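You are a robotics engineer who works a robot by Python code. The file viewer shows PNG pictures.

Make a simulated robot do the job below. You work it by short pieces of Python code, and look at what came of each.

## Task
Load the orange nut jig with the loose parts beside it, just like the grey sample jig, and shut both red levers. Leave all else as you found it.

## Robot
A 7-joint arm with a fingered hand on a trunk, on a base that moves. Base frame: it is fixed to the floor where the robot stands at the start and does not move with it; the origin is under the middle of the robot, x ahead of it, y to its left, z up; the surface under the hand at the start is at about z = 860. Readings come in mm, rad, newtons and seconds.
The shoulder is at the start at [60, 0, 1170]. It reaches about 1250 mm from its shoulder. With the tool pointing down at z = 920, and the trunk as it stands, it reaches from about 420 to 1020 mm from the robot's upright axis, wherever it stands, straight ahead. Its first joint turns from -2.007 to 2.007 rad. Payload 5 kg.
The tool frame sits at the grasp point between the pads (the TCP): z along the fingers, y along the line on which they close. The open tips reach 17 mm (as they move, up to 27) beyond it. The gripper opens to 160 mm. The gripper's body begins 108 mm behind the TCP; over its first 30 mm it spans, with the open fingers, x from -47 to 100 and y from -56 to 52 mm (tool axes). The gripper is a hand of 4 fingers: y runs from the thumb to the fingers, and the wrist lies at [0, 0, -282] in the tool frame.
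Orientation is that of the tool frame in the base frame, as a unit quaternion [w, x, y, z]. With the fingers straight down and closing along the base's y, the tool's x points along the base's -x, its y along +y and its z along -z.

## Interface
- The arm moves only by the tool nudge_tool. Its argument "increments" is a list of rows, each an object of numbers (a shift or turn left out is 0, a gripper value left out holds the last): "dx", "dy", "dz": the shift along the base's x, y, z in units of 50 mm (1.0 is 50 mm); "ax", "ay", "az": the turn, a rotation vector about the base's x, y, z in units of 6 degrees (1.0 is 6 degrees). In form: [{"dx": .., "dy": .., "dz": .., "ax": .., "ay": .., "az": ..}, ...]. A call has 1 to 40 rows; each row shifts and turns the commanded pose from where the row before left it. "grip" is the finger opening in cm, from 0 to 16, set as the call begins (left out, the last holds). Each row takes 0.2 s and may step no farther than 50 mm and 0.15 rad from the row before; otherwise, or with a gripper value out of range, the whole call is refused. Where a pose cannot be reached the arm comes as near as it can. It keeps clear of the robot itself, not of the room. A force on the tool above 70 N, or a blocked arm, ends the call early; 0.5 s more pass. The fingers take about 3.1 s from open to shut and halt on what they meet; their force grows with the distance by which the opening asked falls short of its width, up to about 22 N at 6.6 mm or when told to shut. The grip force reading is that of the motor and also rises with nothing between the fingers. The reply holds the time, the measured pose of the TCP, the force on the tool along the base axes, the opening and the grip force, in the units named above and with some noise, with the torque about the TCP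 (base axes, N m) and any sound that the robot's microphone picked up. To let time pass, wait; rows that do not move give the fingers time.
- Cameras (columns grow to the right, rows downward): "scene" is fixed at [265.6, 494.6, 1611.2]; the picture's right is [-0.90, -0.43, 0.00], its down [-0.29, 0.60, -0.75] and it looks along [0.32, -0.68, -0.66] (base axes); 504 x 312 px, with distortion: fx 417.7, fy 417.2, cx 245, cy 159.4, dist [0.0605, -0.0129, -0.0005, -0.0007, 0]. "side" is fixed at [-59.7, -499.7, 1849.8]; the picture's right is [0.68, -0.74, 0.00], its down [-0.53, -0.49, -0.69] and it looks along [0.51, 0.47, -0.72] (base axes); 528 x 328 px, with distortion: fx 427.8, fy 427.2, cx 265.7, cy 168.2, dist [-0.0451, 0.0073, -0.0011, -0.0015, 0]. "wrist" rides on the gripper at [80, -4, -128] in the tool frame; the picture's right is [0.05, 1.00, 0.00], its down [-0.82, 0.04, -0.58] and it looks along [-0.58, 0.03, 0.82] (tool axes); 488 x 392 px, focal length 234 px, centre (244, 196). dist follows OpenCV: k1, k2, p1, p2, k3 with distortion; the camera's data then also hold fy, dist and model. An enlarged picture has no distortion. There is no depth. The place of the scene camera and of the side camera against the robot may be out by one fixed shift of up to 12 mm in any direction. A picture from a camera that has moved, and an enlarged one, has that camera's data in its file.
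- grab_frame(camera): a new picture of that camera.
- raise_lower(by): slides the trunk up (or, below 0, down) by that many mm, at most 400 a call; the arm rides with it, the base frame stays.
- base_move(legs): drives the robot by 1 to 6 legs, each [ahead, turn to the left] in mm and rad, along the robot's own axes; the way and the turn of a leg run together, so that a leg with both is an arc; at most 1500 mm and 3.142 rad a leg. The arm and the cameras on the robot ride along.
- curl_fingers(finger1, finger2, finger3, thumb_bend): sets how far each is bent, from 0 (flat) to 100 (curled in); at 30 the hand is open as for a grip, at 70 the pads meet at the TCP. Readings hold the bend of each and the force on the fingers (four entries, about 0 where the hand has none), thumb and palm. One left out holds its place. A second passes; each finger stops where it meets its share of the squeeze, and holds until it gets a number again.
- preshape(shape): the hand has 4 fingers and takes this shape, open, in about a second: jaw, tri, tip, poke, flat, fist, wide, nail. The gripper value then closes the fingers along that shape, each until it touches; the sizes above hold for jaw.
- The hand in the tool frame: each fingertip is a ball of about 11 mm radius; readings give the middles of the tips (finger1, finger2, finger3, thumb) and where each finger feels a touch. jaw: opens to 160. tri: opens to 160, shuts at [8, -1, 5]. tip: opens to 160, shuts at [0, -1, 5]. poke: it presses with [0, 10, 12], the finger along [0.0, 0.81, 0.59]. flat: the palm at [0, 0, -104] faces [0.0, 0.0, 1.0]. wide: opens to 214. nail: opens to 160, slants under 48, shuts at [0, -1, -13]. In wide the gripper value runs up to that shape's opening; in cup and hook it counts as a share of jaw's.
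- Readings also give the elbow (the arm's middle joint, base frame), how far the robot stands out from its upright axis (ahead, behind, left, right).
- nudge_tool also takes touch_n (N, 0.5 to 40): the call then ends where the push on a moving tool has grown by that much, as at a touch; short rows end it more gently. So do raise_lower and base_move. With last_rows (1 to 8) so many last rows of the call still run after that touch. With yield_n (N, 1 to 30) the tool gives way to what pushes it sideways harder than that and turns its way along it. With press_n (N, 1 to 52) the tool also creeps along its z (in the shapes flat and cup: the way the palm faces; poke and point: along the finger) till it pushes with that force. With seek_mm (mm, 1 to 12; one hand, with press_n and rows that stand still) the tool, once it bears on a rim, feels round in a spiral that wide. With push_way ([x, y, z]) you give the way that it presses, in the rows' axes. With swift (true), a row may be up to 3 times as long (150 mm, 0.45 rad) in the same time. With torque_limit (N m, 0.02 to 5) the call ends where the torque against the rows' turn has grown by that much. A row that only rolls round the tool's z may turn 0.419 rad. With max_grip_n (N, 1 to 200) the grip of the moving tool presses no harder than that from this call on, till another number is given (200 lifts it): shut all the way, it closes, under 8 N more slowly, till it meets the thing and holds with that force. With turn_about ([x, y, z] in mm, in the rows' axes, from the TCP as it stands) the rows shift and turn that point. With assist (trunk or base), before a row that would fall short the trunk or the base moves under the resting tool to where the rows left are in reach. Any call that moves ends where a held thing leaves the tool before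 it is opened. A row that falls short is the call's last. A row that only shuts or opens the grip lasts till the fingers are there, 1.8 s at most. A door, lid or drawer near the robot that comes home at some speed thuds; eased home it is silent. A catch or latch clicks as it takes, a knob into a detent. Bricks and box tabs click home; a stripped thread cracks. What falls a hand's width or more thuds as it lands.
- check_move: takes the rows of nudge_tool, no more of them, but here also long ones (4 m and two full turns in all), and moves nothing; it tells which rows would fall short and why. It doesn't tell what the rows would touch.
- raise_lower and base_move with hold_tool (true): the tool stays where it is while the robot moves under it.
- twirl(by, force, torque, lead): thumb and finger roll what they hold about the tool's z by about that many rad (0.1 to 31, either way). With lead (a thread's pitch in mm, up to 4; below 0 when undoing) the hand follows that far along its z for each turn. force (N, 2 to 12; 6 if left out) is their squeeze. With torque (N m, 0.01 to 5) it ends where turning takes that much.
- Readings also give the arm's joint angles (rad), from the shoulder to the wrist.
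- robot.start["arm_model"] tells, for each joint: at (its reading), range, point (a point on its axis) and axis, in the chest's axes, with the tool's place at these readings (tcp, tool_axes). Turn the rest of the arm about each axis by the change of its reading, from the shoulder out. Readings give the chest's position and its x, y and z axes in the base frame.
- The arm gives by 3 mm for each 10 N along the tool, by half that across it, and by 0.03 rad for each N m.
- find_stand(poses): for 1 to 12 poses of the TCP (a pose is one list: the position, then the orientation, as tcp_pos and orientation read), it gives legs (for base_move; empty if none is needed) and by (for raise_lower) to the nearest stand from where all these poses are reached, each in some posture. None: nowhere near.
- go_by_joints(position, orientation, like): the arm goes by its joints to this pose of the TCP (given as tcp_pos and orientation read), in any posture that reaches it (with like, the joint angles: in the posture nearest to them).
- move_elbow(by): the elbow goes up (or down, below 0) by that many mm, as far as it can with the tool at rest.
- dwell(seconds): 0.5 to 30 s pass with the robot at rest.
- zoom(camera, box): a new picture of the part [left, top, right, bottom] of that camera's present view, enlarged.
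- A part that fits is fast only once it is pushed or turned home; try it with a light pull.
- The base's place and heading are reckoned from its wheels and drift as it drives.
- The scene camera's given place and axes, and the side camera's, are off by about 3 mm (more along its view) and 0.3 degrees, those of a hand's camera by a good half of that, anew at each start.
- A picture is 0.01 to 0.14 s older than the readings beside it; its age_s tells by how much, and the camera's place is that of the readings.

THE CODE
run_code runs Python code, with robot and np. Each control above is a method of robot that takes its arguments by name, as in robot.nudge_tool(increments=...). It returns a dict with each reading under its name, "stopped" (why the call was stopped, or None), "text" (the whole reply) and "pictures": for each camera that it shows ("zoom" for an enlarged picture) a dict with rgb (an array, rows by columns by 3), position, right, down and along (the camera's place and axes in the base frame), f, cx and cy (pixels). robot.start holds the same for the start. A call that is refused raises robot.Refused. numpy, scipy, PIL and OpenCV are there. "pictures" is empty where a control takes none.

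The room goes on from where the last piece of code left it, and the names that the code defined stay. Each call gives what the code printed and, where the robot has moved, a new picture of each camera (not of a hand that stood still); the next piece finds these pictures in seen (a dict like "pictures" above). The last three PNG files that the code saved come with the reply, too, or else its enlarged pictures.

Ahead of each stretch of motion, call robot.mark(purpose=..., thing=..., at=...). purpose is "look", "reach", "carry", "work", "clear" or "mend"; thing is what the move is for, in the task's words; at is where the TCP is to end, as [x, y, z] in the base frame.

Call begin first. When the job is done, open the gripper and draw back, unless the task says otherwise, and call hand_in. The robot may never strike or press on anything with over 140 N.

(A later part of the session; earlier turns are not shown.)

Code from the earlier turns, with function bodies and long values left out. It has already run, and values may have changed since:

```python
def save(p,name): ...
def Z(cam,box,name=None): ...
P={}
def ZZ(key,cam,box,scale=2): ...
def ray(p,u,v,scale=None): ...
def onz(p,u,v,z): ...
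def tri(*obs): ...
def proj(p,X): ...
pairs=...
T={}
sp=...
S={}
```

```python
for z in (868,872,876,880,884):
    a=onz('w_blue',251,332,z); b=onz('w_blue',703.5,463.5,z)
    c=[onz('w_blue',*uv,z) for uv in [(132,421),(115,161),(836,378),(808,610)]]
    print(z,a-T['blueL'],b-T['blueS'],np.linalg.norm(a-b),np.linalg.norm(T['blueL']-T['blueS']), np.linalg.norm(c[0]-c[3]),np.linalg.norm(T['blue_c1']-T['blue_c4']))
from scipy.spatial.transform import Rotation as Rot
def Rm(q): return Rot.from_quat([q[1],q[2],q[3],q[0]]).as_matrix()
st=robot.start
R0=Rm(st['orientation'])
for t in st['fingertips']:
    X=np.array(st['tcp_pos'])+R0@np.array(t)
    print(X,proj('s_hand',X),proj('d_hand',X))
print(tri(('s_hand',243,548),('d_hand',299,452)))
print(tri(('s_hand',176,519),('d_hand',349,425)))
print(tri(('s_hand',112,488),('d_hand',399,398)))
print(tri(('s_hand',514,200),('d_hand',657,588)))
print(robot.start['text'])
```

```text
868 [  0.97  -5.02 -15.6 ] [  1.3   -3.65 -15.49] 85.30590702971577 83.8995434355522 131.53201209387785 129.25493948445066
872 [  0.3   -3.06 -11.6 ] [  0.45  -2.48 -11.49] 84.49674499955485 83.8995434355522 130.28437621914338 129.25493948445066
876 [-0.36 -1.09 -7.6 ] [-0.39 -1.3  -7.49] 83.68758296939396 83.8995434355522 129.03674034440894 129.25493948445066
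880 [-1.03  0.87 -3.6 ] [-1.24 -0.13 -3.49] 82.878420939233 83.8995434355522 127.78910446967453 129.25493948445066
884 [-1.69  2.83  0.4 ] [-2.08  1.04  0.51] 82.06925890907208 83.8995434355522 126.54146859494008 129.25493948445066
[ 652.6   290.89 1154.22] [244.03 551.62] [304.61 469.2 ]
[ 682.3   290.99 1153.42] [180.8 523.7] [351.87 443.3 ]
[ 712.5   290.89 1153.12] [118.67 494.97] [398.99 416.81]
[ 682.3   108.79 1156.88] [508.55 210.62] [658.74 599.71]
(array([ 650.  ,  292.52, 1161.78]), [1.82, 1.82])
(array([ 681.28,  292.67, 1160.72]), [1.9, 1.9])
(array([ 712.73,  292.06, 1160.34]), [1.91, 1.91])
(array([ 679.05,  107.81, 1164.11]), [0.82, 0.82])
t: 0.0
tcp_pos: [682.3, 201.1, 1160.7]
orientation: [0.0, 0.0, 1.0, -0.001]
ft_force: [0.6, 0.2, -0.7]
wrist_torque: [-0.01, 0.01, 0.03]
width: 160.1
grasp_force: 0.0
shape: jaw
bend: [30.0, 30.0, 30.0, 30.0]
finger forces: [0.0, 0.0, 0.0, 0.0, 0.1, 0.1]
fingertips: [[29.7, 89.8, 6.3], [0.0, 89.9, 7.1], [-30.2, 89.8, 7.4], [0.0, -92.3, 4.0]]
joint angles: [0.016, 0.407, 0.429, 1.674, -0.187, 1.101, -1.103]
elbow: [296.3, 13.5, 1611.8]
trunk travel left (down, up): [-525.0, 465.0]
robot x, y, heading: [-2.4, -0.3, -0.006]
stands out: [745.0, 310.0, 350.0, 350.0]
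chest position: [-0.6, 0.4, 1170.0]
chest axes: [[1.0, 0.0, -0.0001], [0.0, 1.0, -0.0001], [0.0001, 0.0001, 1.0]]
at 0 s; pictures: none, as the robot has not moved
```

```python
C=(T['holeL']+T['holeS'])/2
U=T['boltFL']-T['boltFR'];U[2]=0;U/=np.linalg.norm(U);V=np.array([U[1],-U[0],0]);Zv=np.array([0,0,1.])
print(C,U,V,np.degrees(np.arctan2(U[0],U[1])))
def uv(X,O=None):
    O=C if O is None else O
    d=np.array(X)-O; return np.array([d@U,d@V,d[2]])
lv={'lev1top':(('s_jig',195,46),('d_jig2',454,55)),
'lev2top':(('s_rail',560,273),('d_jig2',712,318)),
'pad1':(('s_jig',297,219),('d_jig2',368,187)),
'pad2':(('s_rail',672,485),('d_jig2',610,459)),
'post1_fl_bot':(('s_jig',297,428),('d_jig2',344,334)),
}
for k,v in lv.items():
    T[k],e=tri(*v);print(k,T[k],uv(T[k]),e)
def onu(p,a,b,uval,O=None):
    O=C if O is None else O
    o,d=ray(p,a,b); t=(uval-(o-O)@U)/(d@U); return o+t*d
print('post1',[uv(onz('s_jig',*q,891)) for q in [(297,428),(343,381),(257,399)]])
print('post2',[uv(onz('d_jig',*q,891)) for q in [(695,433),(736,412),(656,387)]])
for uu in (110,113): print('piv1 outer',uv(onu('s_jig',266,335,uu)),'piv2 outer',uv(onu('d_jig',726,352,-uu)))
print('plate corners',uv(onz('s_jig',172,441,891)),uv(onz('d_jig',812,458,891)),uv(onz('d_jig',219,148,891)),uv(T['cornerFR']))
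SC=(S['tipS']+S['tipB'])/2; SC[2]=1039.5
for k in S: print(k,uv(S[k],SC))
print('SC',uv(SC))
print('smp corners',uv(onz('d_smp',905,503,1039.5),SC),uv(onz('d_smp',146,203,1039.5),SC))
print('wall',uv(onz('d_rail',775,0,871)),uv(onz('d_rail',1056,245,871)))
for k in ['pinB_tip','pinS_tip','sp1','sp2','railL','blueL','blueS','nutL_top']: print(k,uv(T[k]))
def mmpx(p,X):
    p=P[p]; return ((X-p['position'])@p['along'])/p['f']/p['scale']
print('holeL',35*mmpx('s_jig',T['holeL']),'holeS',24*mmpx('s_jig',T['holeS']))
print('pinB',np.array([80,43,23])*mmpx('s_pin',T['pinB_sh']),'pinS',np.array([79,42,35])*mmpx('s_pin',T['pinS_sh']))
print('sp1',np.array([84,35])*mmpx('d_rail',T['sp1']),'sp2',np.array([89,37])*mmpx('d_rail',T['sp2']))
print('rail holes',30*mmpx('d_rail',T['railL']),23*mmpx('d_rail',T['railL']))
print('blue holes',49*mmpx('s_blue',T['blueL']),37*mmpx('s_blue',T['blueS']))
print('nutL',np.array([100,79,40])*mmpx('d_pin',T['nutL_top']),'nutS',np.array([165,130,73])*mmpx('d_nut',np.array([500,187,881])))
W=np.array(st['tcp_pos'])+[0,0,9]
for h in (108,138,167,200,230,282): print(h,proj('d_hand',W+[0,0,h]),mmpx('d_hand',W+[0,0,h]))
ZZ('d_hand2','side',[215,0,315,62])
ZZ('s_hand2','scene',[0,0,200,170])
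```

```text
[443.71 -16.03 891.05] [0.25 0.97 0.  ] [ 0.97 -0.25  0.  ] 14.204410121021978
lev1top [ 567.27   52.86 1071.81] [ 97.1  102.89 180.76] [0.5, 0.5]
lev2top [ 519.54 -136.52 1072.36] [-98.2  103.08 181.32] [0.38, 0.38]
pad1 [ 519.98   65.5  1009.42] [ 97.75  53.94 118.37] [1.04, 1.04]
pad2 [ 472.15 -123.99 1009.23] [-97.69  54.07 118.18] [0.84, 0.84]
post1_fl_bot [516.34  81.29 891.98] [112.16  46.54   0.94] [0.77, 0.77]
post1 [array([111.83,  46.15,  -0.05]), array([81.8 , 46.75, -0.05]), array([112.08,  68.89,  -0.05])]
post2 [array([-112.36,   48.25,   -0.05]), array([-113.5 ,   70.16,   -0.05]), array([-82.97,  48.01,  -0.05])]
piv1 outer [110.    62.46  48.4 ] piv2 outer [-110.     63.45   47.21]
piv1 outer [113.    59.29  54.3 ] piv2 outer [-113.     60.76   52.88]
plate corners [149.94  82.05  -0.05] [-151.17   83.73   -0.05] [148.11 -49.34  -0.05] [-149.19  -49.22   -1.61]
tipS [41.74  0.06 62.59]
tipB [-41.74  -0.06  63.02]
plate_c [-149.69  -49.99   -1.28]
bolt [-135.31  -36.37    4.62]
blue_c [-64.73 -22.37  37.04]
blue_c2 [65.73 19.77 38.37]
rail_c [-118.64  -20.47   33.61]
rail_f [-120.04  -28.05   18.6 ]
lev2end [-97.9  -73.59  69.65]
lev1end [ 97.87 -73.46  69.78]
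screw2 [-97.6   -0.07  69.08]
nutS [42.09 -0.15 49.56]
nutB [-41.96  -0.17  48.13]
SC [ -1.07 329.68 148.45]
smp corners [-150.     82.84    0.  ] [149.04 -49.88   0.  ]
wall [-213.79  468.9   -20.05] [-349.51  466.18  -20.05]
pinB_tip [-264.86  129.48   64.41]
pinS_tip [-334.76  129.14   64.33]
sp1 [-203.98  297.65   10.03]
sp2 [-336.12  399.07   10.04]
railL [-180.15  214.14   -2.66]
blueL [ 66.56 216.97  -7.44]
blueS [150.43 214.91  -7.56]
nutL_top [-389.08  159.37   -8.9 ]
holeL 15.028827197358941 holeS 10.888944397716902
pinB [21.4  11.5   6.15] pinS [21.91 11.65  9.71]
sp1 [30.99 12.91] sp2 [31.76 13.2 ]
rail holes 10.983775107321371 8.420894248946384
blue holes 11.03207361183515 7.899028920296904
nutL [24.95 19.71  9.98] nutS [16.57 13.05  7.33]
108 [494.97 260.84] 0.4032078022611075
138 [494.24 191.7 ] 0.39542318355296313
167 [493.5  122.23] 0.3878980521350903
200 [492.63  39.81] 0.3793349715561316
230 [491.8 -38.4] 0.37155035284798726
282 [ 490.29 -182.03] 0.3580570137538705
at 0 s; pictures: d_hand2.png, s_hand2.png
```

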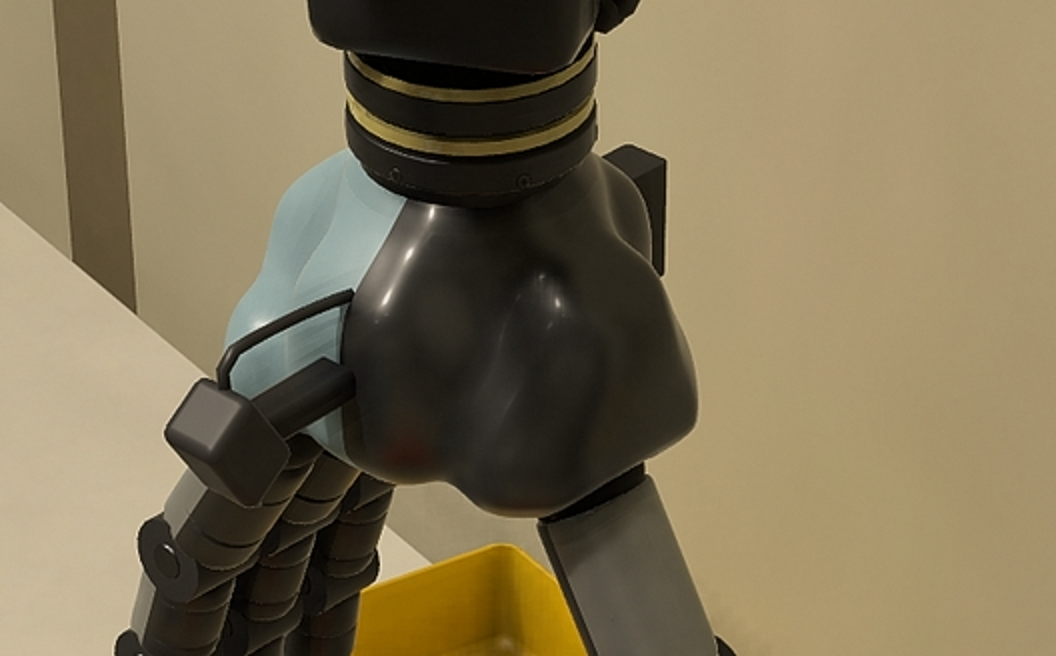

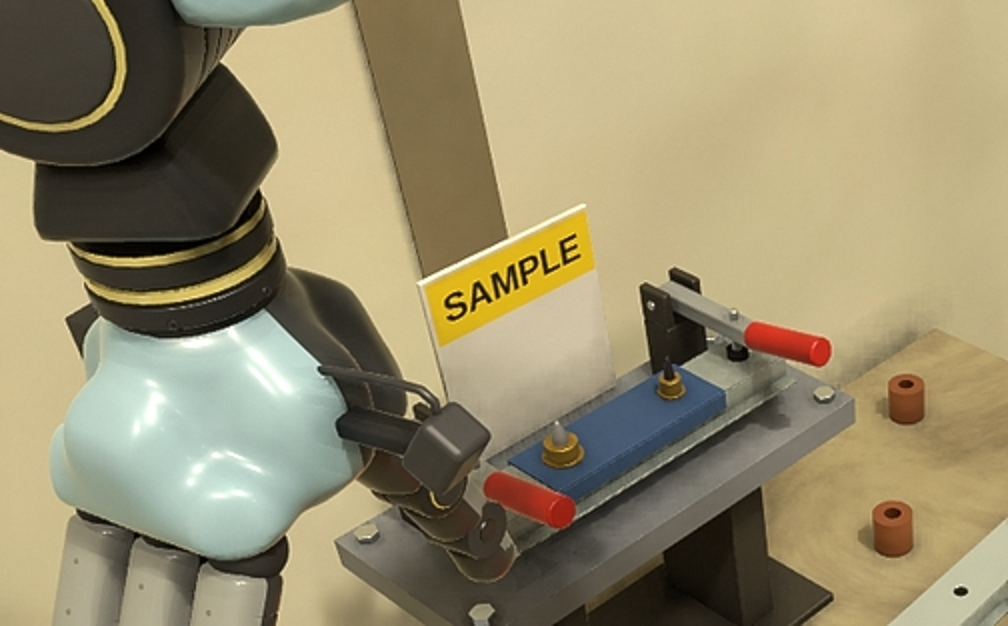

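```python
from scipy.interpolate import PchipInterpolator
D=np.array([-0.5,-1.0,-8.7])   # real = camera + D
JA=np.arctan2(U[0],U[1])
def W3(u,v,h): return C+D+u*U+v*V+h*Zv
def J3(X): return uv(np.array(X)-D)
RD=np.diag([-1.,1,-1])
def ROT(psi,lean=0,roll=0):
    return Rot.from_euler('z',np.radians(psi)-JA).as_matrix()@RD@Rot.from_euler('y',-lean,degrees=True).as_matrix()@Rot.from_euler('x',roll,degrees=True).as_matrix()
cur=dict(p=np.array(st['tcp_pos'],float),R=Rm(st['orientation']))
cur['w']=np.r_[J3(cur['p']),np.degrees(JA),0,0]
def rows_from(ps,Rs):
    rows=[]
    for i in range(1,len(ps)):
        d=(ps[i]-ps[i-1])/50; a=np.degrees(Rot.from_matrix(Rs[i]@Rs[i-1].T).as_rotvec())/6
        rows.append(dict(dx=float(d[0]),dy=float(d[1]),dz=float(d[2]),ax=float(a[0]),ay=float(a[1]),az=float(a[2])))
    return rows
def fill(w):
    w=list(w); return np.array(w+[0]*(6-len(w)),float)
def plan(wps,step=42,astep=7.8,start=None,ease=True):
    Wp=np.array([cur['w'] if start is None else fill(start)]+[fill(w) for w in wps])
    def met(A):
        d=np.diff(A,axis=0); return np.maximum(np.linalg.norm(d[:,:3],axis=1)/step,np.linalg.norm(d[:,3:],axis=1)/astep)
    s=np.r_[0,np.cumsum(np.maximum(met(Wp),1e-3))]
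    f=PchipInterpolator(s,Wp,axis=0)
    ss=np.linspace(0,s[-1],800);F=f(ss);L=np.r_[0,np.cumsum(met(F))]
    n=max(1,int(np.ceil(L[-1]+(1.6 if ease else 0))))
    wts=np.ones(n)
    if ease and n>=5: wts[0]=0.45;wts[1]=0.85;wts[-1]=0.35;wts[-2]=0.75
    elif ease and n>=3: wts[0]=0.6;wts[-1]=0.5
    t=np.r_[0,np.cumsum(wts)]/wts.sum()*L[-1]
    return f(np.interp(t,L,ss))
def rows_of(path):
    ps=[W3(*w[:3]) for w in path];Rs=[ROT(*w[3:]) for w in path]
    return rows_from(ps,Rs)
def chk(wps):
    path=plan(wps,step=120,astep=25,ease=False)
    return robot.check_move(increments=rows_of(path))['text']
print(cur['w'])
for psi in (90,60,15,-90):
    print(psi,chk([(-335,129,250,psi),(-335,129,25,psi),(-335,129,150,psi),(-98,0,165,psi),(42,0,110,psi),(42,0,20,psi),(-42,0,20,psi)]))
print('sp1',chk([(-260,200,250,90),(-204,298,0,90,10)]))
print('sp2',chk([(-260,200,250,10),(-336,399,0,10,10)]))
```

```text
[270.13 178.26 278.35  14.2    0.     0.  ]
90 every row is in reach
fingertips at the last pose, as now bent (base frame): [[337.0, -65.0, 895.0], [345.0, -36.0, 895.0], [352.0, -7.0, 895.0], [521.0, -80.0, 898.0]]
60 every row is in reach
fingertips at the last pose, as now bent (base frame): [[347.0, -17.0, 895.0], [367.0, 5.0, 895.0], [388.0, 26.0, 895.0], [498.0, -122.0, 898.0]]
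15 every row is in reach
fingertips at the last pose, as now bent (base frame): [[401.0, 32.0, 895.0], [431.0, 32.0, 895.0], [461.0, 33.0, 895.0], [433.0, -150.0, 898.0]]
-90 every row is in reach
fingertips at the last pose, as now bent (base frame): [[527.0, -51.0, 895.0], [519.0, -80.0, 895.0], [512.0, -109.0, 895.0], [343.0, -35.0, 898.0]]
sp1 every row is in reach
fingertips at the last pose, as now bent (base frame): [[587.0, -293.0, 870.0], [595.0, -265.0, 876.0], [602.0, -236.0, 881.0], [771.0, -310.0, 879.0]]
sp2 every row is in reach
fingertips at the last pose, as now bent (base frame): [[725.0, -349.0, 870.0], [755.0, -351.0, 875.0], [784.0, -353.0, 881.0], [741.0, -533.0, 879.0]]
at 0 s; pictures: scene, wrist, side
```

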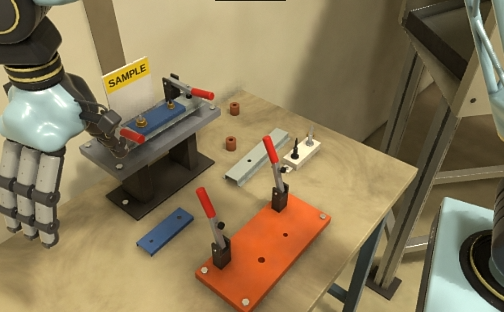

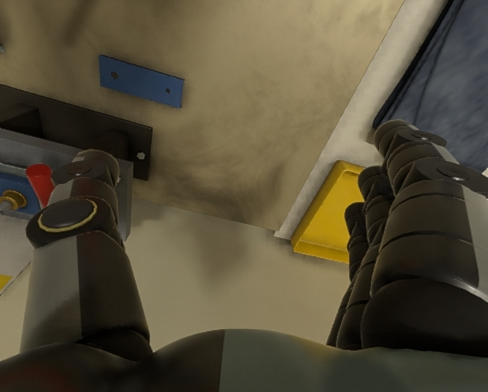

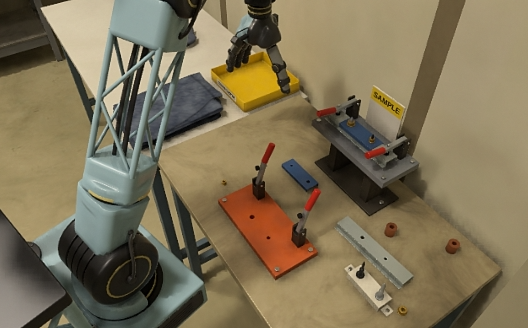

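```python
def meas(r):
    p=J3(r['tcp_pos']);R=Rm(r['orientation'])
    e=np.degrees(Rot.from_matrix(R@ROT(*cur['w'][3:]).T).as_rotvec())
    return p,np.array([e@U,e@V,e[2]])
def rep(r,full=False):
    global last
    last=r
    p,e=meas(r);f=np.array(r['ft_force'])
    print('t',r['t'],'stop',r['stopped'],'| cmd',cur['w'],'| meas',p,'rot err',e,'| F(uvz)',np.array([f@U,f@V,f[2]]),'tq',r['wrist_torque'],'| w',r['width'],'g',r['grasp_force'])
    print('   tips',r['fingertips'],'ff',r['finger forces'],'q',r['joint angles'],'elbow',r['elbow'],'chest',r['chest position'])
    known=('t:','tcp_pos','orientation','ft_force','wrist_torque','width','grasp_force','shape','bend','finger forces','fingertips','joint angles','elbow','trunk travel','robot x','stands out','chest')
    for l in r['text'].split('\n'):
        if full or not l.startswith(known): print('   >',l)
def go(wps,step=42,astep=7.8,ease=True,still=0,**kw):
    path=plan(wps,step,astep,ease=ease)
    rows=rows_of(path)+[dict(dx=0.0)]*still
    assert len(rows)<=40,len(rows)
    r=robot.nudge_tool(increments=rows,**kw)
    cur['w']=path[-1].copy()
    if r['stopped'] or 'press_n' in kw or 'yield_n' in kw:
        cur['w'][:3]=J3(r['tcp_pos'])
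    rep(r);return r
def hold(n=1,**kw):
    r=robot.nudge_tool(increments=[dict(dx=0.0)]*n,**kw)
    if r['stopped'] or 'press_n' in kw or 'yield_n' in kw: cur['w'][:3]=J3(r['tcp_pos'])
    rep(r);return r
def mark(purpose,thing,w): robot.mark(purpose=purpose,thing=thing,at=[round(float(x),1) for x in W3(*w[:3])])
def ZAt(key,cam,X,half,scale=2):
    # enlarge round a point X (real frame) ; half = half width in px
    p=seen[cam] if cam=='wrist' else robot.start['pictures'][cam]
    c=proj(dict(p,scale=1),X if cam=='wrist' else np.array(X)-D)
    H,Wd=p['rgb'].shape[:2];hh=half*H/Wd
    cx=min(max(c[0],half),Wd-half);cy=min(max(c[1],hh),H-hh)
    return ZZ(key,cam,[int(round(cx-half)),int(round(cy-hh)),int(round(cx+half)),int(round(cy+hh))],scale)
pinB=uv(T['pinB_col']);pinS=uv(T['pinS_col'])
mark('reach','black pin',(pinB[0],pinB[1],25))
r=robot.preshape(shape='tip');rep(r)
r=go([(0,160,270,28),(-200,135,235,42),(pinB[0],pinB[1],140,45),(pinB[0],pinB[1],95,45)],grip=4.0)
```

```text
t 0.9 stop None | cmd [270.13 178.26 278.35  14.2    0.     0.  ] | meas [270.25 178.33 278.35] rot err [0. 0. 0.] | F(uvz) [-0.1  -0.39  0.4 ] tq [0.02, 0.02, 0.01] | w 160.1 g 0.0
   tips [[29.1, 123.7, -14.2], [0.0, 89.9, 7.1], [-29.7, 123.9, -13.6], [-0.2, -92.3, 3.6]] ff [0.1, 0.1, 0.1, 0.2, 0.0, 0.0] q [0.016, 0.407, 0.429, 1.674, -0.187, 1.101, -1.103] elbow [296.3, 13.5, 1611.8] chest [-0.6, 0.4, 1170.0]
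t 4.8 stop None | cmd [-264.87  129.56   95.     45.      0.      0.  ] | meas [-267.24  127.98   94.05] rot err [-0.01 -0.26 -0.16] | F(uvz) [-0.   -0.41  0.5 ] tq [-0.01, -0.02, -0.01] | w 40.1 g 0.0
   tips [[29.6, 122.1, -13.7], [-0.2, 30.1, 5.9], [-29.2, 121.7, -13.1], [0.8, -33.4, 4.5]] ff [0.0, 0.0, 0.1, 0.1, 0.0, 0.1] q [0.766, 0.414, 0.188, 2.122, -0.134, 0.613, -2.587] elbow [235.7, -158.0, 1608.6] chest [-0.7, 0.3, 1170.0]
   > joints allow a turn about the tool's z of: [6.283, -1.222]
at 5 s; pictures: scene, wrist, side
```

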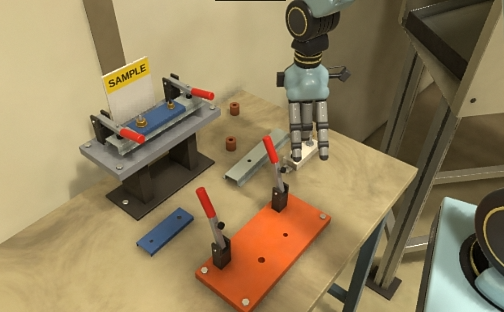

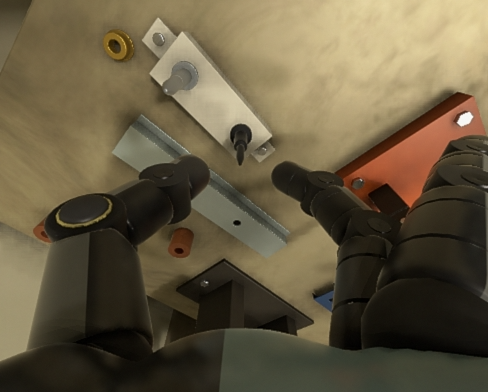

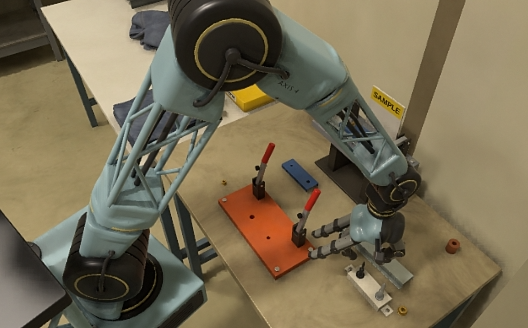

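```python
p=ZZ('w1','wrist',[95,10,325,195])
print({k:v for k,v in p.items() if k!='rgb'})
Rr=Rm(last['orientation']);tc=np.array(last['tcp_pos'])
for k in ['pinB_tip','pinS_tip','pinB_col','pinS_col','nutL_top','blk_c1','blk_c2']:
    print(k,proj('w1',T[k]+D))
for t in last['fingertips']: print(proj('w1',tc+Rr@np.array(t)))
ZAt('d1','side',tc+[0,0,-10],50)
ZAt('s1','scene',tc+[0,0,20],60)
for t in last['fingertips']: print(proj('d1',tc+Rr@np.array(t)-D),proj('s1',tc+Rr@np.array(t)-D))
```

```text
{'position': array([ 435.5, -351.2, 1105.4]), 'right': array([-0.55,  0.83, -0.  ]), 'down': array([0.68, 0.45, 0.58]), 'along': array([ 0.48,  0.32, -0.82]), 'f': 495.0, 'cx': 316.0, 'cy': 394.1, 'age_s': 0.035, 'scale': 2}
pinB_tip [638.04 652.19]
pinS_tip [324.57 338.12]
pinB_col [637.56 531.44]
pinS_col [402.42 279.44]
nutL_top [104.55 153.67]
blk_c1 [767.71 530.2 ]
blk_c2 [391.94  84.26]
[1602.75  626.74]
[824.53 715.7 ]
[1373.99  953.98]
[419.92 696.99]
[-20.3 287.4] [699.55 597.83]
[392.37 295.68] [519.37 447.4 ]
[13.97 75.76] [482.42 611.73]
[677.65 345.67] [483.99 313.51]
at 5 s; pictures: w1.png, d1.png, s1.png
```

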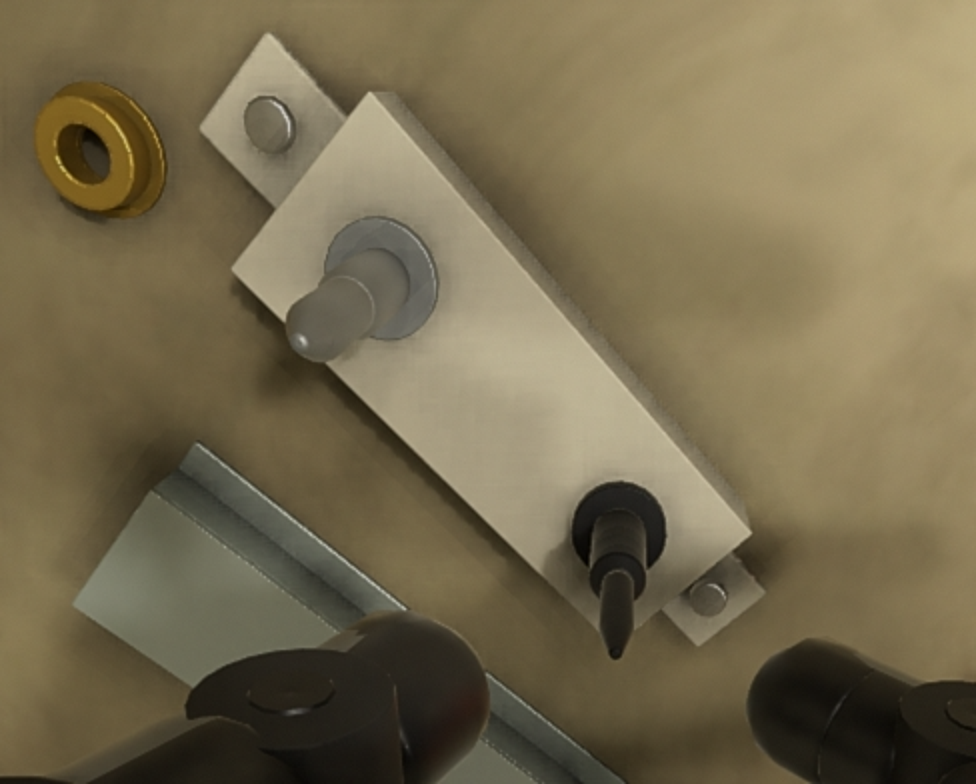

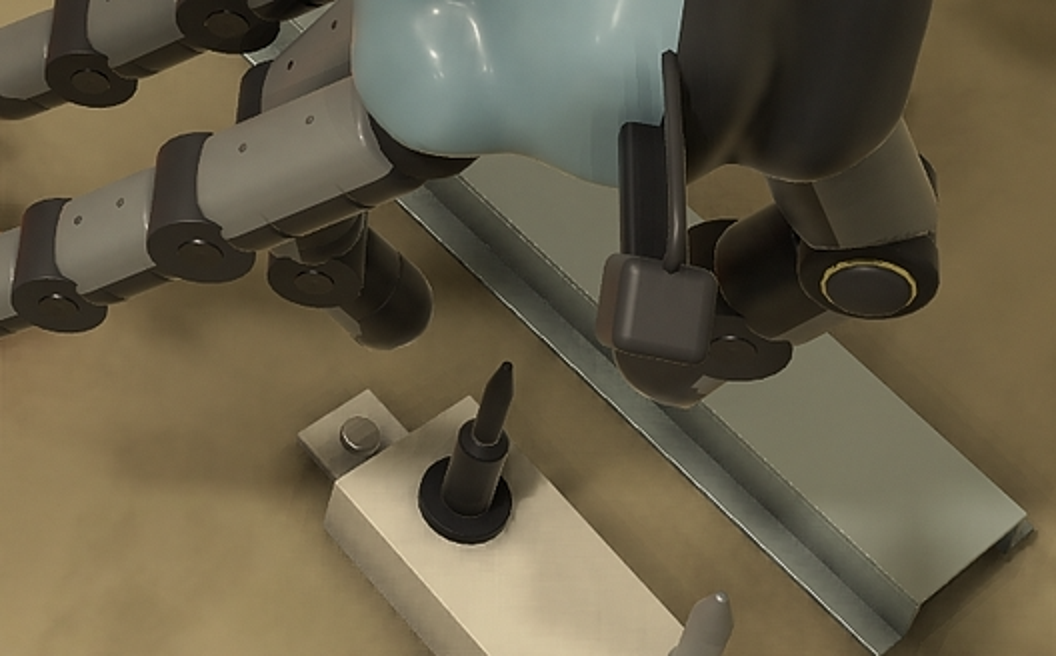

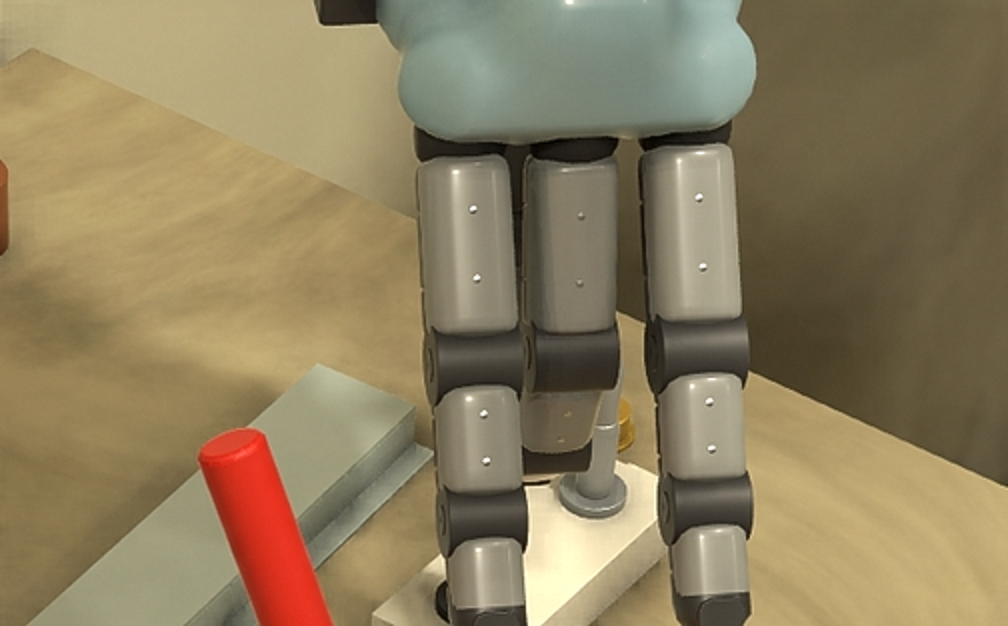

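```python
from scipy.optimize import least_squares
from scipy.sparse import lil_matrix
OBS={}   # name -> list of (pic,u,v,sigma)
def add(name,*obs,sig=1.5):
    for o in obs: OBS.setdefault(name,[]).append((o[0],o[1],o[2],sig))
for k,v in pairs.items():
    add(k,*v,sig=3.0 if k in('cornerFRb','rail_c1','nutL_top','blk_c2','pinS_sh','pinB_sh','lev1top') else 1.5)
for k,v in sp.items(): add('S_'+k,*v,sig=3 if k in('rail_c','nutS','nutB','lev1end','lev2end') else 1.5)
add('blueL',('w_blue',251,332));add('blueS',('w_blue',703.5,463.5))
for k,q in zip(['blue_c1','blue_c2','blue_c3','blue_c4'],[(132,421),(115,161),(836,378),(808,610)]): add(k,('w_blue',*q),sig=2.5)
for k,q in dict(pinB_tip=(616,654),pinB_col=(619,526.5),pinS_tip=(302,341),pinS_col=(381,277),nutL_top=(83,154),blk_c1=(751,533),blk_c2=(372,92),rail_c4=(73,605),rail_c3=(154,491),rail_f3=(197,443)).items(): add(k,('w1',*q),sig=2)
KN=[]  # known points: (X,pic,u,v,sigma)
tp=[tc+Rr@np.array(t) for t in [(0,30.3,6),(0,-33,4.3)]]
KN+= [(tp[0],'w1',820,710,3),(tp[1],'w1',409,691,3),(tp[0],'d1',388,301,5)]
t0=[np.array(st['tcp_pos'])+R0@np.array(t) for t in [(30,90,6.8),(0,90,6.8),(-30,90,6.8),(0,-92.3,4)]]
for X,a,b in zip(t0,[(243,548),(176,519),(112,488),(514,200)],[(299,452),(349,425),(399,398),(657,588)]):
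    KN+=[(X,'s_hand',*a,8),(X,'d_hand',*b,5)]
def camof(k):
    pos=P[k]['position']
    return 'scene' if np.linalg.norm(pos-[265.6,494.6,1611.2])<3 else 'side' if np.linalg.norm(pos-[-59.7,-499.7,1849.8])<3 else 'wrist'
CAL=dict(scene=np.zeros(6),side=np.zeros(6),wrist=np.zeros(6),shift=D.copy(),pic={})
def corr(k,cal=None):
    cal=cal or CAL
    p=P[k] if isinstance(k,str) else k
    c=camof(k) if isinstance(k,str) else p['cam']
    A=np.stack([p['right'],p['down'],p['along']],1)
    e=cal[c]
    pos=p['position']+A@e[:3]+(cal['shift'] if c!='wrist' else 0)
    A=A@Rot.from_rotvec(np.radians(e[3:])).as_matrix()
    if isinstance(k,str) and k in cal['pic']:
        g=cal['pic'][k];pos=pos+g[:3];A=Rot.from_rotvec(np.radians(g[3:])).as_matrix()@A
    return dict(p,position=pos,right=A[:,0],down=A[:,1],along=A[:,2])
PT={}
def bundle():
    global CAL
    names=[n for n in OBS if len(OBS[n])>=2]
    pics=sorted({o[0] for n in names for o in OBS[n]}|{k[1] for k in KN})
    wp=[k for k in pics if camof(k)=='wrist']
    def unpack(x):
        cal=dict(scene=x[0:6],side=x[6:12],wrist=x[12:18],shift=x[18:21],pic={k:x[21+6*i:27+6*i] for i,k in enumerate(wp)})
        return cal,x[21+6*len(wp):].reshape(-1,3)
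    def res(x,split=False):
        cal,X=unpack(x);cp={k:corr(k,cal) for k in pics};r=[];lab=[]
        for n,Xn in zip(names,X):
            for k,a,b,s in OBS[n]: r+=list((proj(cp[k],Xn)-[a,b])/s);lab.append((n,k))
        for Xn,k,a,b,s in KN: r+=list((proj(cp[k],Xn)-[a,b])/s);lab.append(('KN',k))
        if split: return np.array(r).reshape(-1,2),lab
        for c in('scene','side'): r+=list(cal[c]/[1.8,1.8,3,.2,.2,.2])
        r+=list(cal['wrist']/[1.1,1.1,1.8,.12,.12,.12])+list(cal['shift']/7)
        for k in wp: r+=list(cal['pic'][k]/[.25,.25,.25,.06,.06,.06])
        return np.array(r)
    X0=[PT[n] if n in PT else tri(*[(corr(o[0]),o[1],o[2]) for o in OBS[n]])[0] for n in names]
    x0=np.r_[CAL['scene'],CAL['side'],CAL['wrist'],CAL['shift'],np.concatenate([CAL['pic'].get(k,np.zeros(6)) for k in wp]),np.ravel(X0)]
    s=least_squares(res,x0,loss='soft_l1',f_scale=2,max_nfev=15)
    CAL,X=unpack(s.x)
    for n,Xn in zip(names,X): PT[n]=Xn
    r,lab=res(s.x,True)
    print('rms',np.sqrt((r**2).mean()),[(l,e) for l,e in zip(lab,r) if np.abs(e).max()>2])
    print({k:v for k,v in CAL.items() if k!='pic'})
bundle()
for n in ['holeL','holeS','pinB_tip','pinB_col','pinS_tip','pinS_col','sp1','sp2','railL','blueL','blueS','nutL_top','blk_c1b','blue_c2b']: print(n,J3(PT[n]),PT[n])
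```

```text
rms 0.40417042565491235 [(('pinB_col', 'w1'), array([0.32, 2.05]))]
{'scene': array([-0.09,  0.05,  0.7 , -0.12, -0.09,  0.02]), 'side': array([-0.08,  0.13,  0.18, -0.1 ,  0.  , -0.14]), 'wrist': array([ 1.14,  0.88,  1.55, -0.08,  0.07, -0.06]), 'shift': array([ 0.88, -1.12, -5.45])}
holeL [42.46  2.37 -1.  ] [455.92  23.55 881.35]
holeS [-41.48   2.52  -1.29] [435.47 -57.85 881.05]
pinB_tip [-264.72  132.77   63.42] [ 506.96 -306.23  945.77]
pinB_col [-265.07  132.83    3.47] [ 506.93 -306.59  885.81]
pinS_tip [-334.59  132.4    63.25] [ 489.46 -373.88  945.6 ]
pinS_col [-334.75  132.76    3.92] [ 489.77 -374.12  886.26]
sp1 [-203.44  301.33    8.92] [ 685.41 -288.18  891.26]
sp2 [-335.84  403.39    8.69] [ 751.85 -441.58  891.03]
railL [-179.69  217.55   -3.85] [ 610.02 -244.61  878.49]
blueL [ 67.66 219.95  -8.52] [673.03  -5.41 873.82]
blueS [151.66 217.75  -8.56] [691.52  76.57 873.78]
nutL_top [-389.56  163.17  -10.49] [ 505.79 -434.71  871.85]
blk_c1b [-243.42  110.92  -21.21] [ 491.01 -280.22  861.13]
blue_c2b [ 44.5  198.77 -21.76] [646.81 -22.66 860.59]
at 5 s; pictures: none, as the robot has not moved
```

```python
r=go([(-263.5,132.6,70,45),(-263.5,132.6,24.5,45)],step=22,grip=3.0)
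Rr=Rm(last['orientation']);tc=np.array(last['tcp_pos'])
ZZ('w2','wrist',[160,90,320,220])
ZAt('d2','side',tc+[0,0,0],35)
for k in ['pinB_tip','pinB_col']: print(k,proj(corr('w2'),PT[k]),proj(corr('d2'),PT[k]), Rr.T@(PT[k]-tc))
for t in last['fingertips']: print(proj(corr('w2'),tc+Rr@np.array(t)),proj(corr('d2'),tc+Rr@np.array(t)))
```

```text
t 6.4 stop None | cmd [-263.5  132.6   24.5   45.     0.     0. ] | meas [-263.52  130.86   22.95] rot err [-0.11 -0.2   0.17] | F(uvz) [ 0.63  0.46 -0.7 ] tq [0.03, -0.02, 0.01] | w 30.8 g 0.0
   tips [[30.4, 123.2, -14.7], [0.9, 25.0, 6.1], [-30.8, 123.4, -14.5], [0.4, -27.9, 4.1]] ff [0.0, 0.0, 0.1, 0.0, 0.0, 0.1] q [0.737, 0.538, 0.162, 2.135, -0.183, 0.482, -2.546] elbow [284.8, -191.7, 1575.5] chest [-0.6, 0.3, 1170.0]
   > joints allow a turn about the tool's z of: [6.283, -1.222]
pinB_tip [484.56 810.51] [574.14 203.88] [ -0.45  -2.36 -40.46]
pinB_col [491.55 469.81] [516.68 391.58] [-0.31 -2.42 19.5 ]
[1901.73  414.15] [-220.19  312.39]
[736.17 529.05] [366.2  328.55]
[1570.98  897.32] [-175.29    7.34]
[257.72 520.53] [683.26 375.62]
at 6 s; pictures: scene, wrist, side, w2.png, d2.png
```

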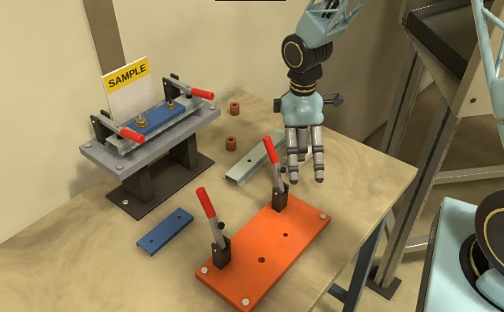

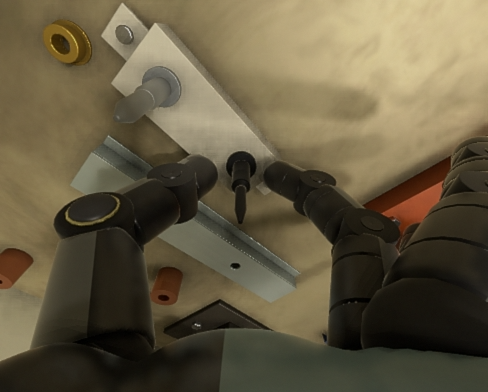

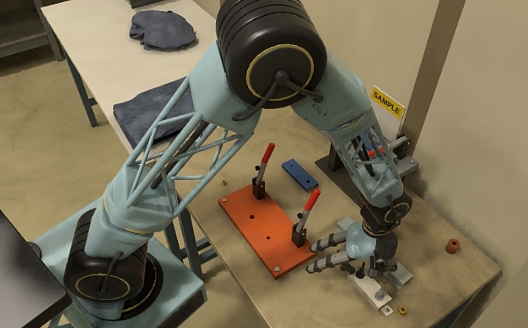

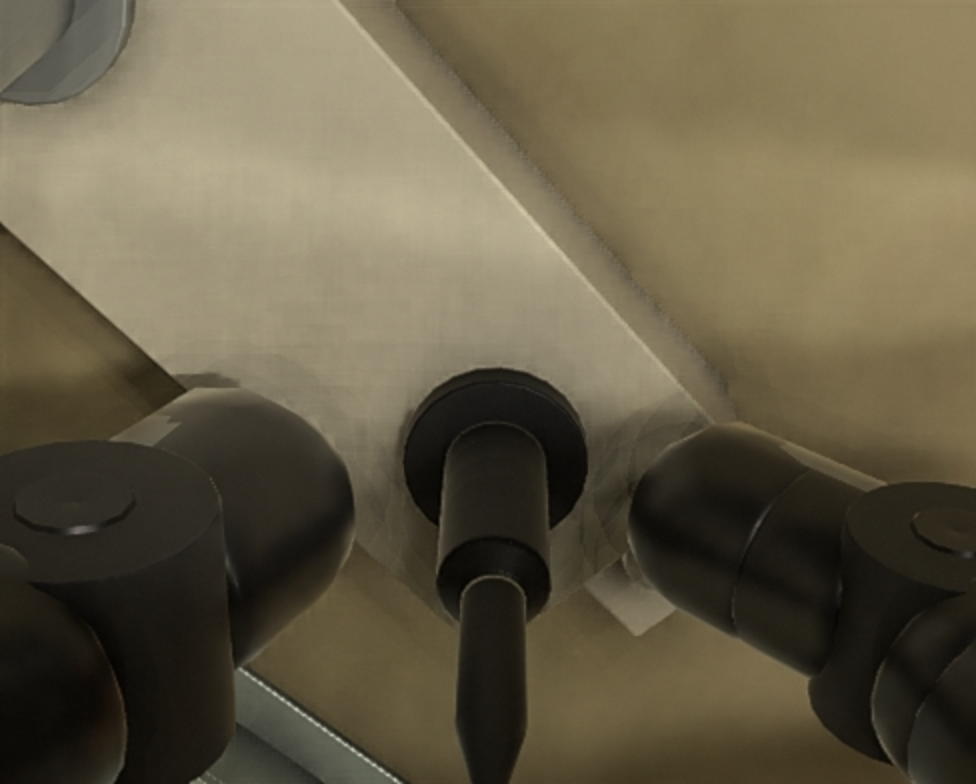

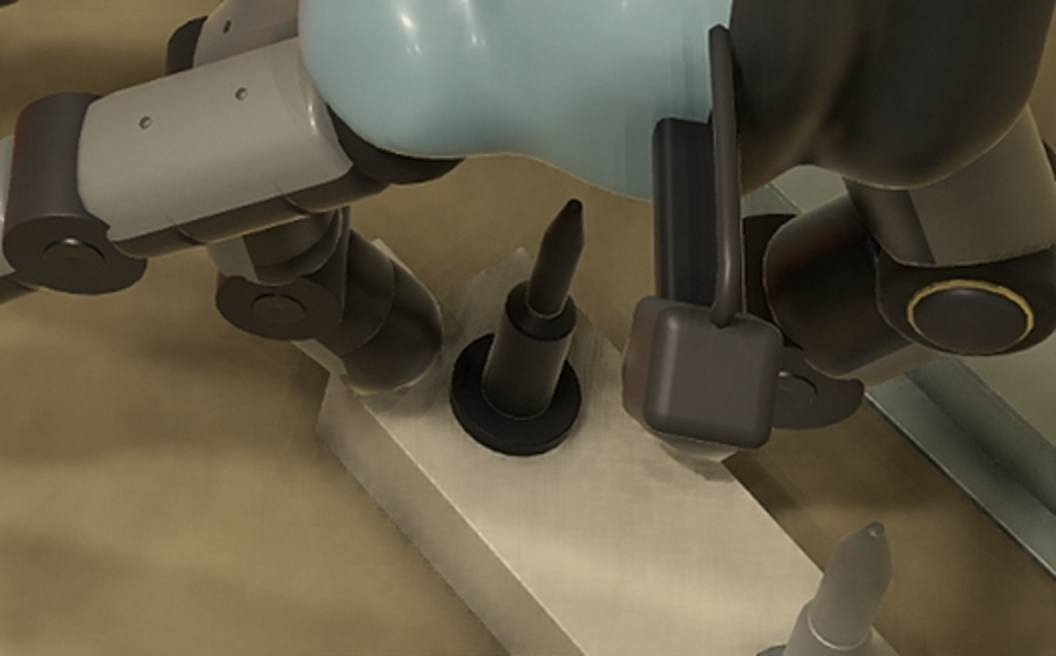

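```python
r=hold(1,grip=0,max_grip_n=15)
r=hold(2)
mark('carry','black pin',(-42,2.5,23))
r=go([(-263.5,132.6,60,45)],step=9)
Rr=Rm(last['orientation']);tc=np.array(last['tcp_pos'])
ZZ('w3','wrist',[160,110,320,240])
ZAt('d3','side',tc+[0,0,-15],35)
```

```text
t 8.3 stop None | cmd [-263.5  132.6   24.5   45.     0.     0. ] | meas [-263.54  130.76   22.75] rot err [-0.11 -0.2   0.17] | F(uvz) [-0.22 -0.46  0.1 ] tq [0.01, 0.04, 0.04] | w 8.7 g 14.5
   tips [[30.1, 112.2, -5.1], [0.2, 12.2, 6.3], [-30.3, 110.9, -5.6], [-0.4, -17.4, 3.6]] ff [0.0, 12.6, 0.1, 0.1, 12.1, 0.1] q [0.737, 0.539, 0.162, 2.135, -0.183, 0.482, -2.546] elbow [284.8, -191.7, 1575.5] chest [-0.6, 0.2, 1170.0]
   > mean force: [-0.08, 0.21, 0.07]
   > touch: [-, [-1.7, 4.6, 5.7], -, [-1.8, -6.9, 4.4]]
   > joints allow a turn about the tool's z of: [6.283, -1.222]
t 9.1 stop None | cmd [-263.5  132.6   24.5   45.     0.     0. ] | meas [-263.54  130.76   22.85] rot err [-0.11 -0.2   0.17] | F(uvz) [ 0.7  -0.07 -0.1 ] tq [0.03, -0.01, 0.01] | w 8.7 g 15.2
   tips [[29.5, 97.6, 4.1], [0.2, 12.2, 6.3], [-29.5, 96.6, 4.2], [-0.4, -17.4, 3.6]] ff [0.0, 12.7, 0.1, 0.0, 12.1, 0.0] q [0.737, 0.539, 0.162, 2.135, -0.183, 0.482, -2.546] elbow [282.3, -189.7, 1576.7] chest [-0.6, 0.2, 1170.0]
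   > mean force: [-0.32, 0.58, -0.12]
   > touch: [-, [-0.5, 5.0, 5.9], -, [-2.0, -6.7, 2.2]]
   > joints allow a turn about the tool's z of: [6.283, -1.222]
t 10.7 stop None | cmd [-263.5  132.6   60.    45.     0.     0. ] | meas [-266.12  130.38   60.55] rot err [-0.11 -0.2   0.17] | F(uvz) [ 0.56 -0.24  0.8 ] tq [-0.01, 0.02, -0.01] | w 8.7 g 14.8
   tips [[29.9, 95.2, 4.1], [0.2, 12.2, 6.3], [-29.8, 95.1, 4.7], [-0.4, -17.4, 3.6]] ff [0.0, 12.4, 0.0, 0.0, 12.3, 0.0] q [0.759, 0.475, 0.187, 2.129, -0.168, 0.552, -2.562] elbow [256.5, -176.2, 1594.4] chest [-0.6, 0.3, 1170.0]
   > touch: [-, [-1.6, 5.9, 5.4], -, [-2.4, -6.9, 4.1]]
   > joints allow a turn about the tool's z of: [6.283, -1.222]
at 11 s; pictures: scene, wrist, side, w3.png, d3.png
```

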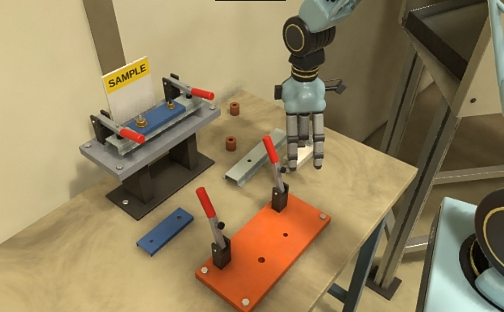

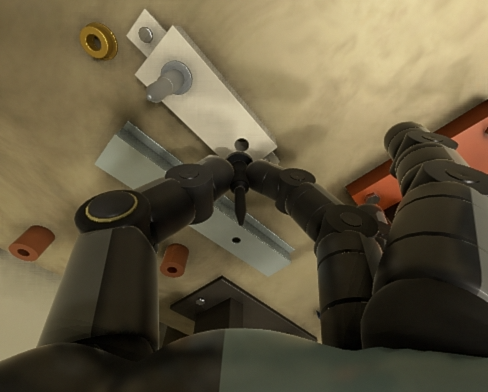

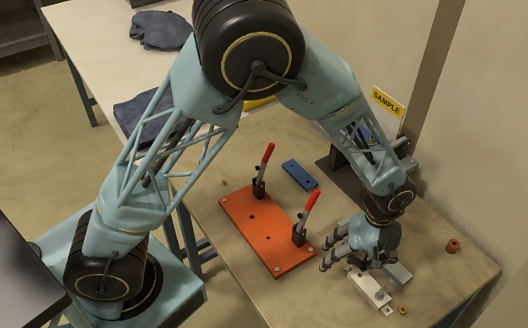

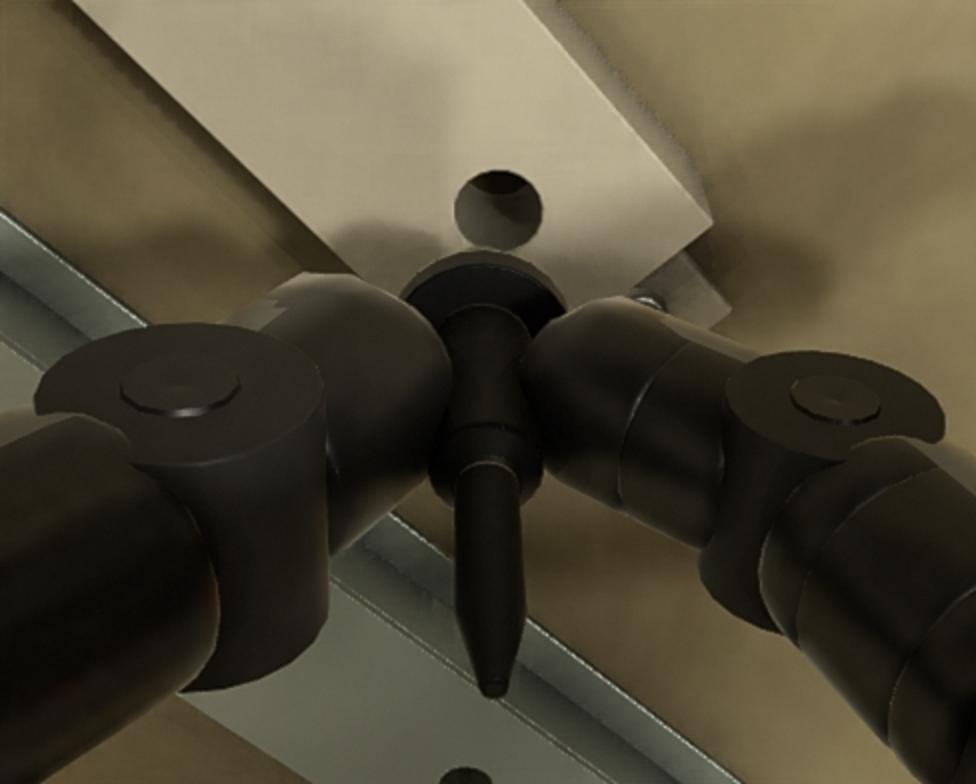

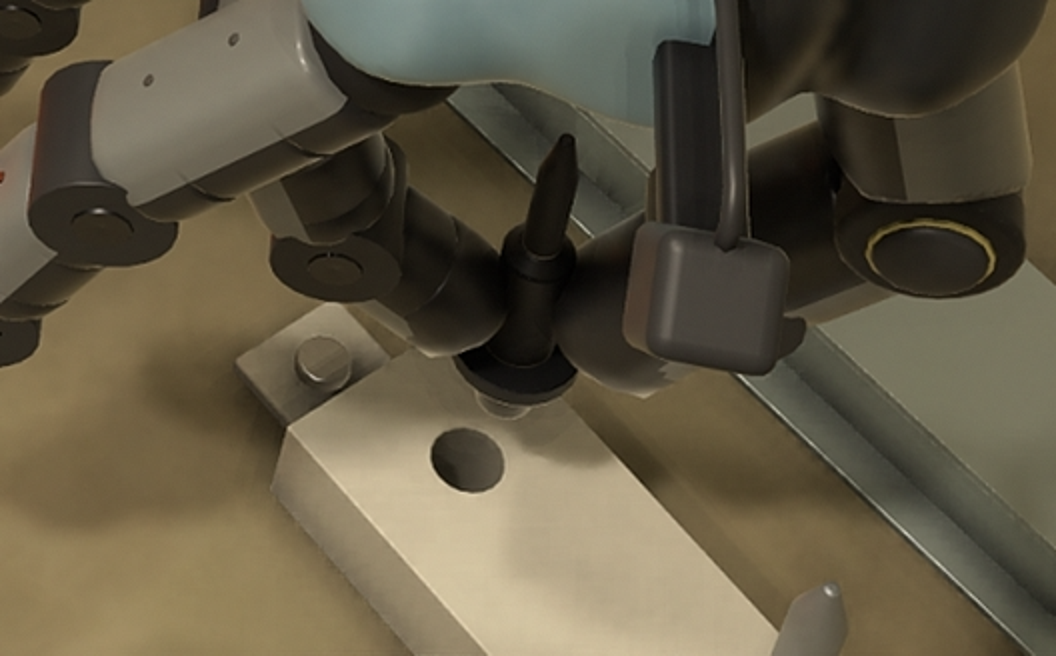

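```python
add('pinB_col',('w2',495,460),sig=3)
r=go([(-255,122,95,47),(-215,75,145,56),(-125,2,158,74),(-50,0,135,84),(-41.5,0.5,95,85),(-41.5,0.5,52,85)])
Rr=Rm(last['orientation']);tc=np.array(last['tcp_pos'])
ZZ('w4','wrist',[180,120,300,235])
ZAt('d4','side',tc+[0,0,-20],30)
ZAt('s4','scene',tc+[0,0,-15],40)
for k in ('w4','d4','s4'): print(k,proj(corr(k),PT['holeS']))
```

```text
t 13.6 stop None | cmd [-41.5   0.5  52.   85.    0.    0. ] | meas [-41.99  -1.34  52.65] rot err [0.17 0.15 0.08] | F(uvz) [ 1.36  0.07 -0.7 ] tq [-0.04, 0.0, 0.0] | w 8.6 g 15.5
   tips [[29.9, 95.2, 4.1], [0.2, 12.2, 6.3], [-29.8, 95.1, 4.7], [-0.4, -17.4, 3.6]] ff [0.1, 12.1, 0.1, 0.1, 12.1, 0.0] q [0.522, 0.307, 0.394, 2.517, -0.326, 0.36, -2.644] elbow [232.1, -80.2, 1631.3] chest [-0.8, 0.4, 1170.0]
   > touch: [-, [-1.8, 5.5, 6.3], -, [-2.3, -7.3, 3.4]]
   > joints allow a turn about the tool's z of: [6.283, -1.222]
w4 [470.68 192.  ]
d4 [534.11 450.08]
s4 [482.48 454.15]
at 14 s; pictures: scene, wrist, side, w4.png, d4.png, s4.png
```

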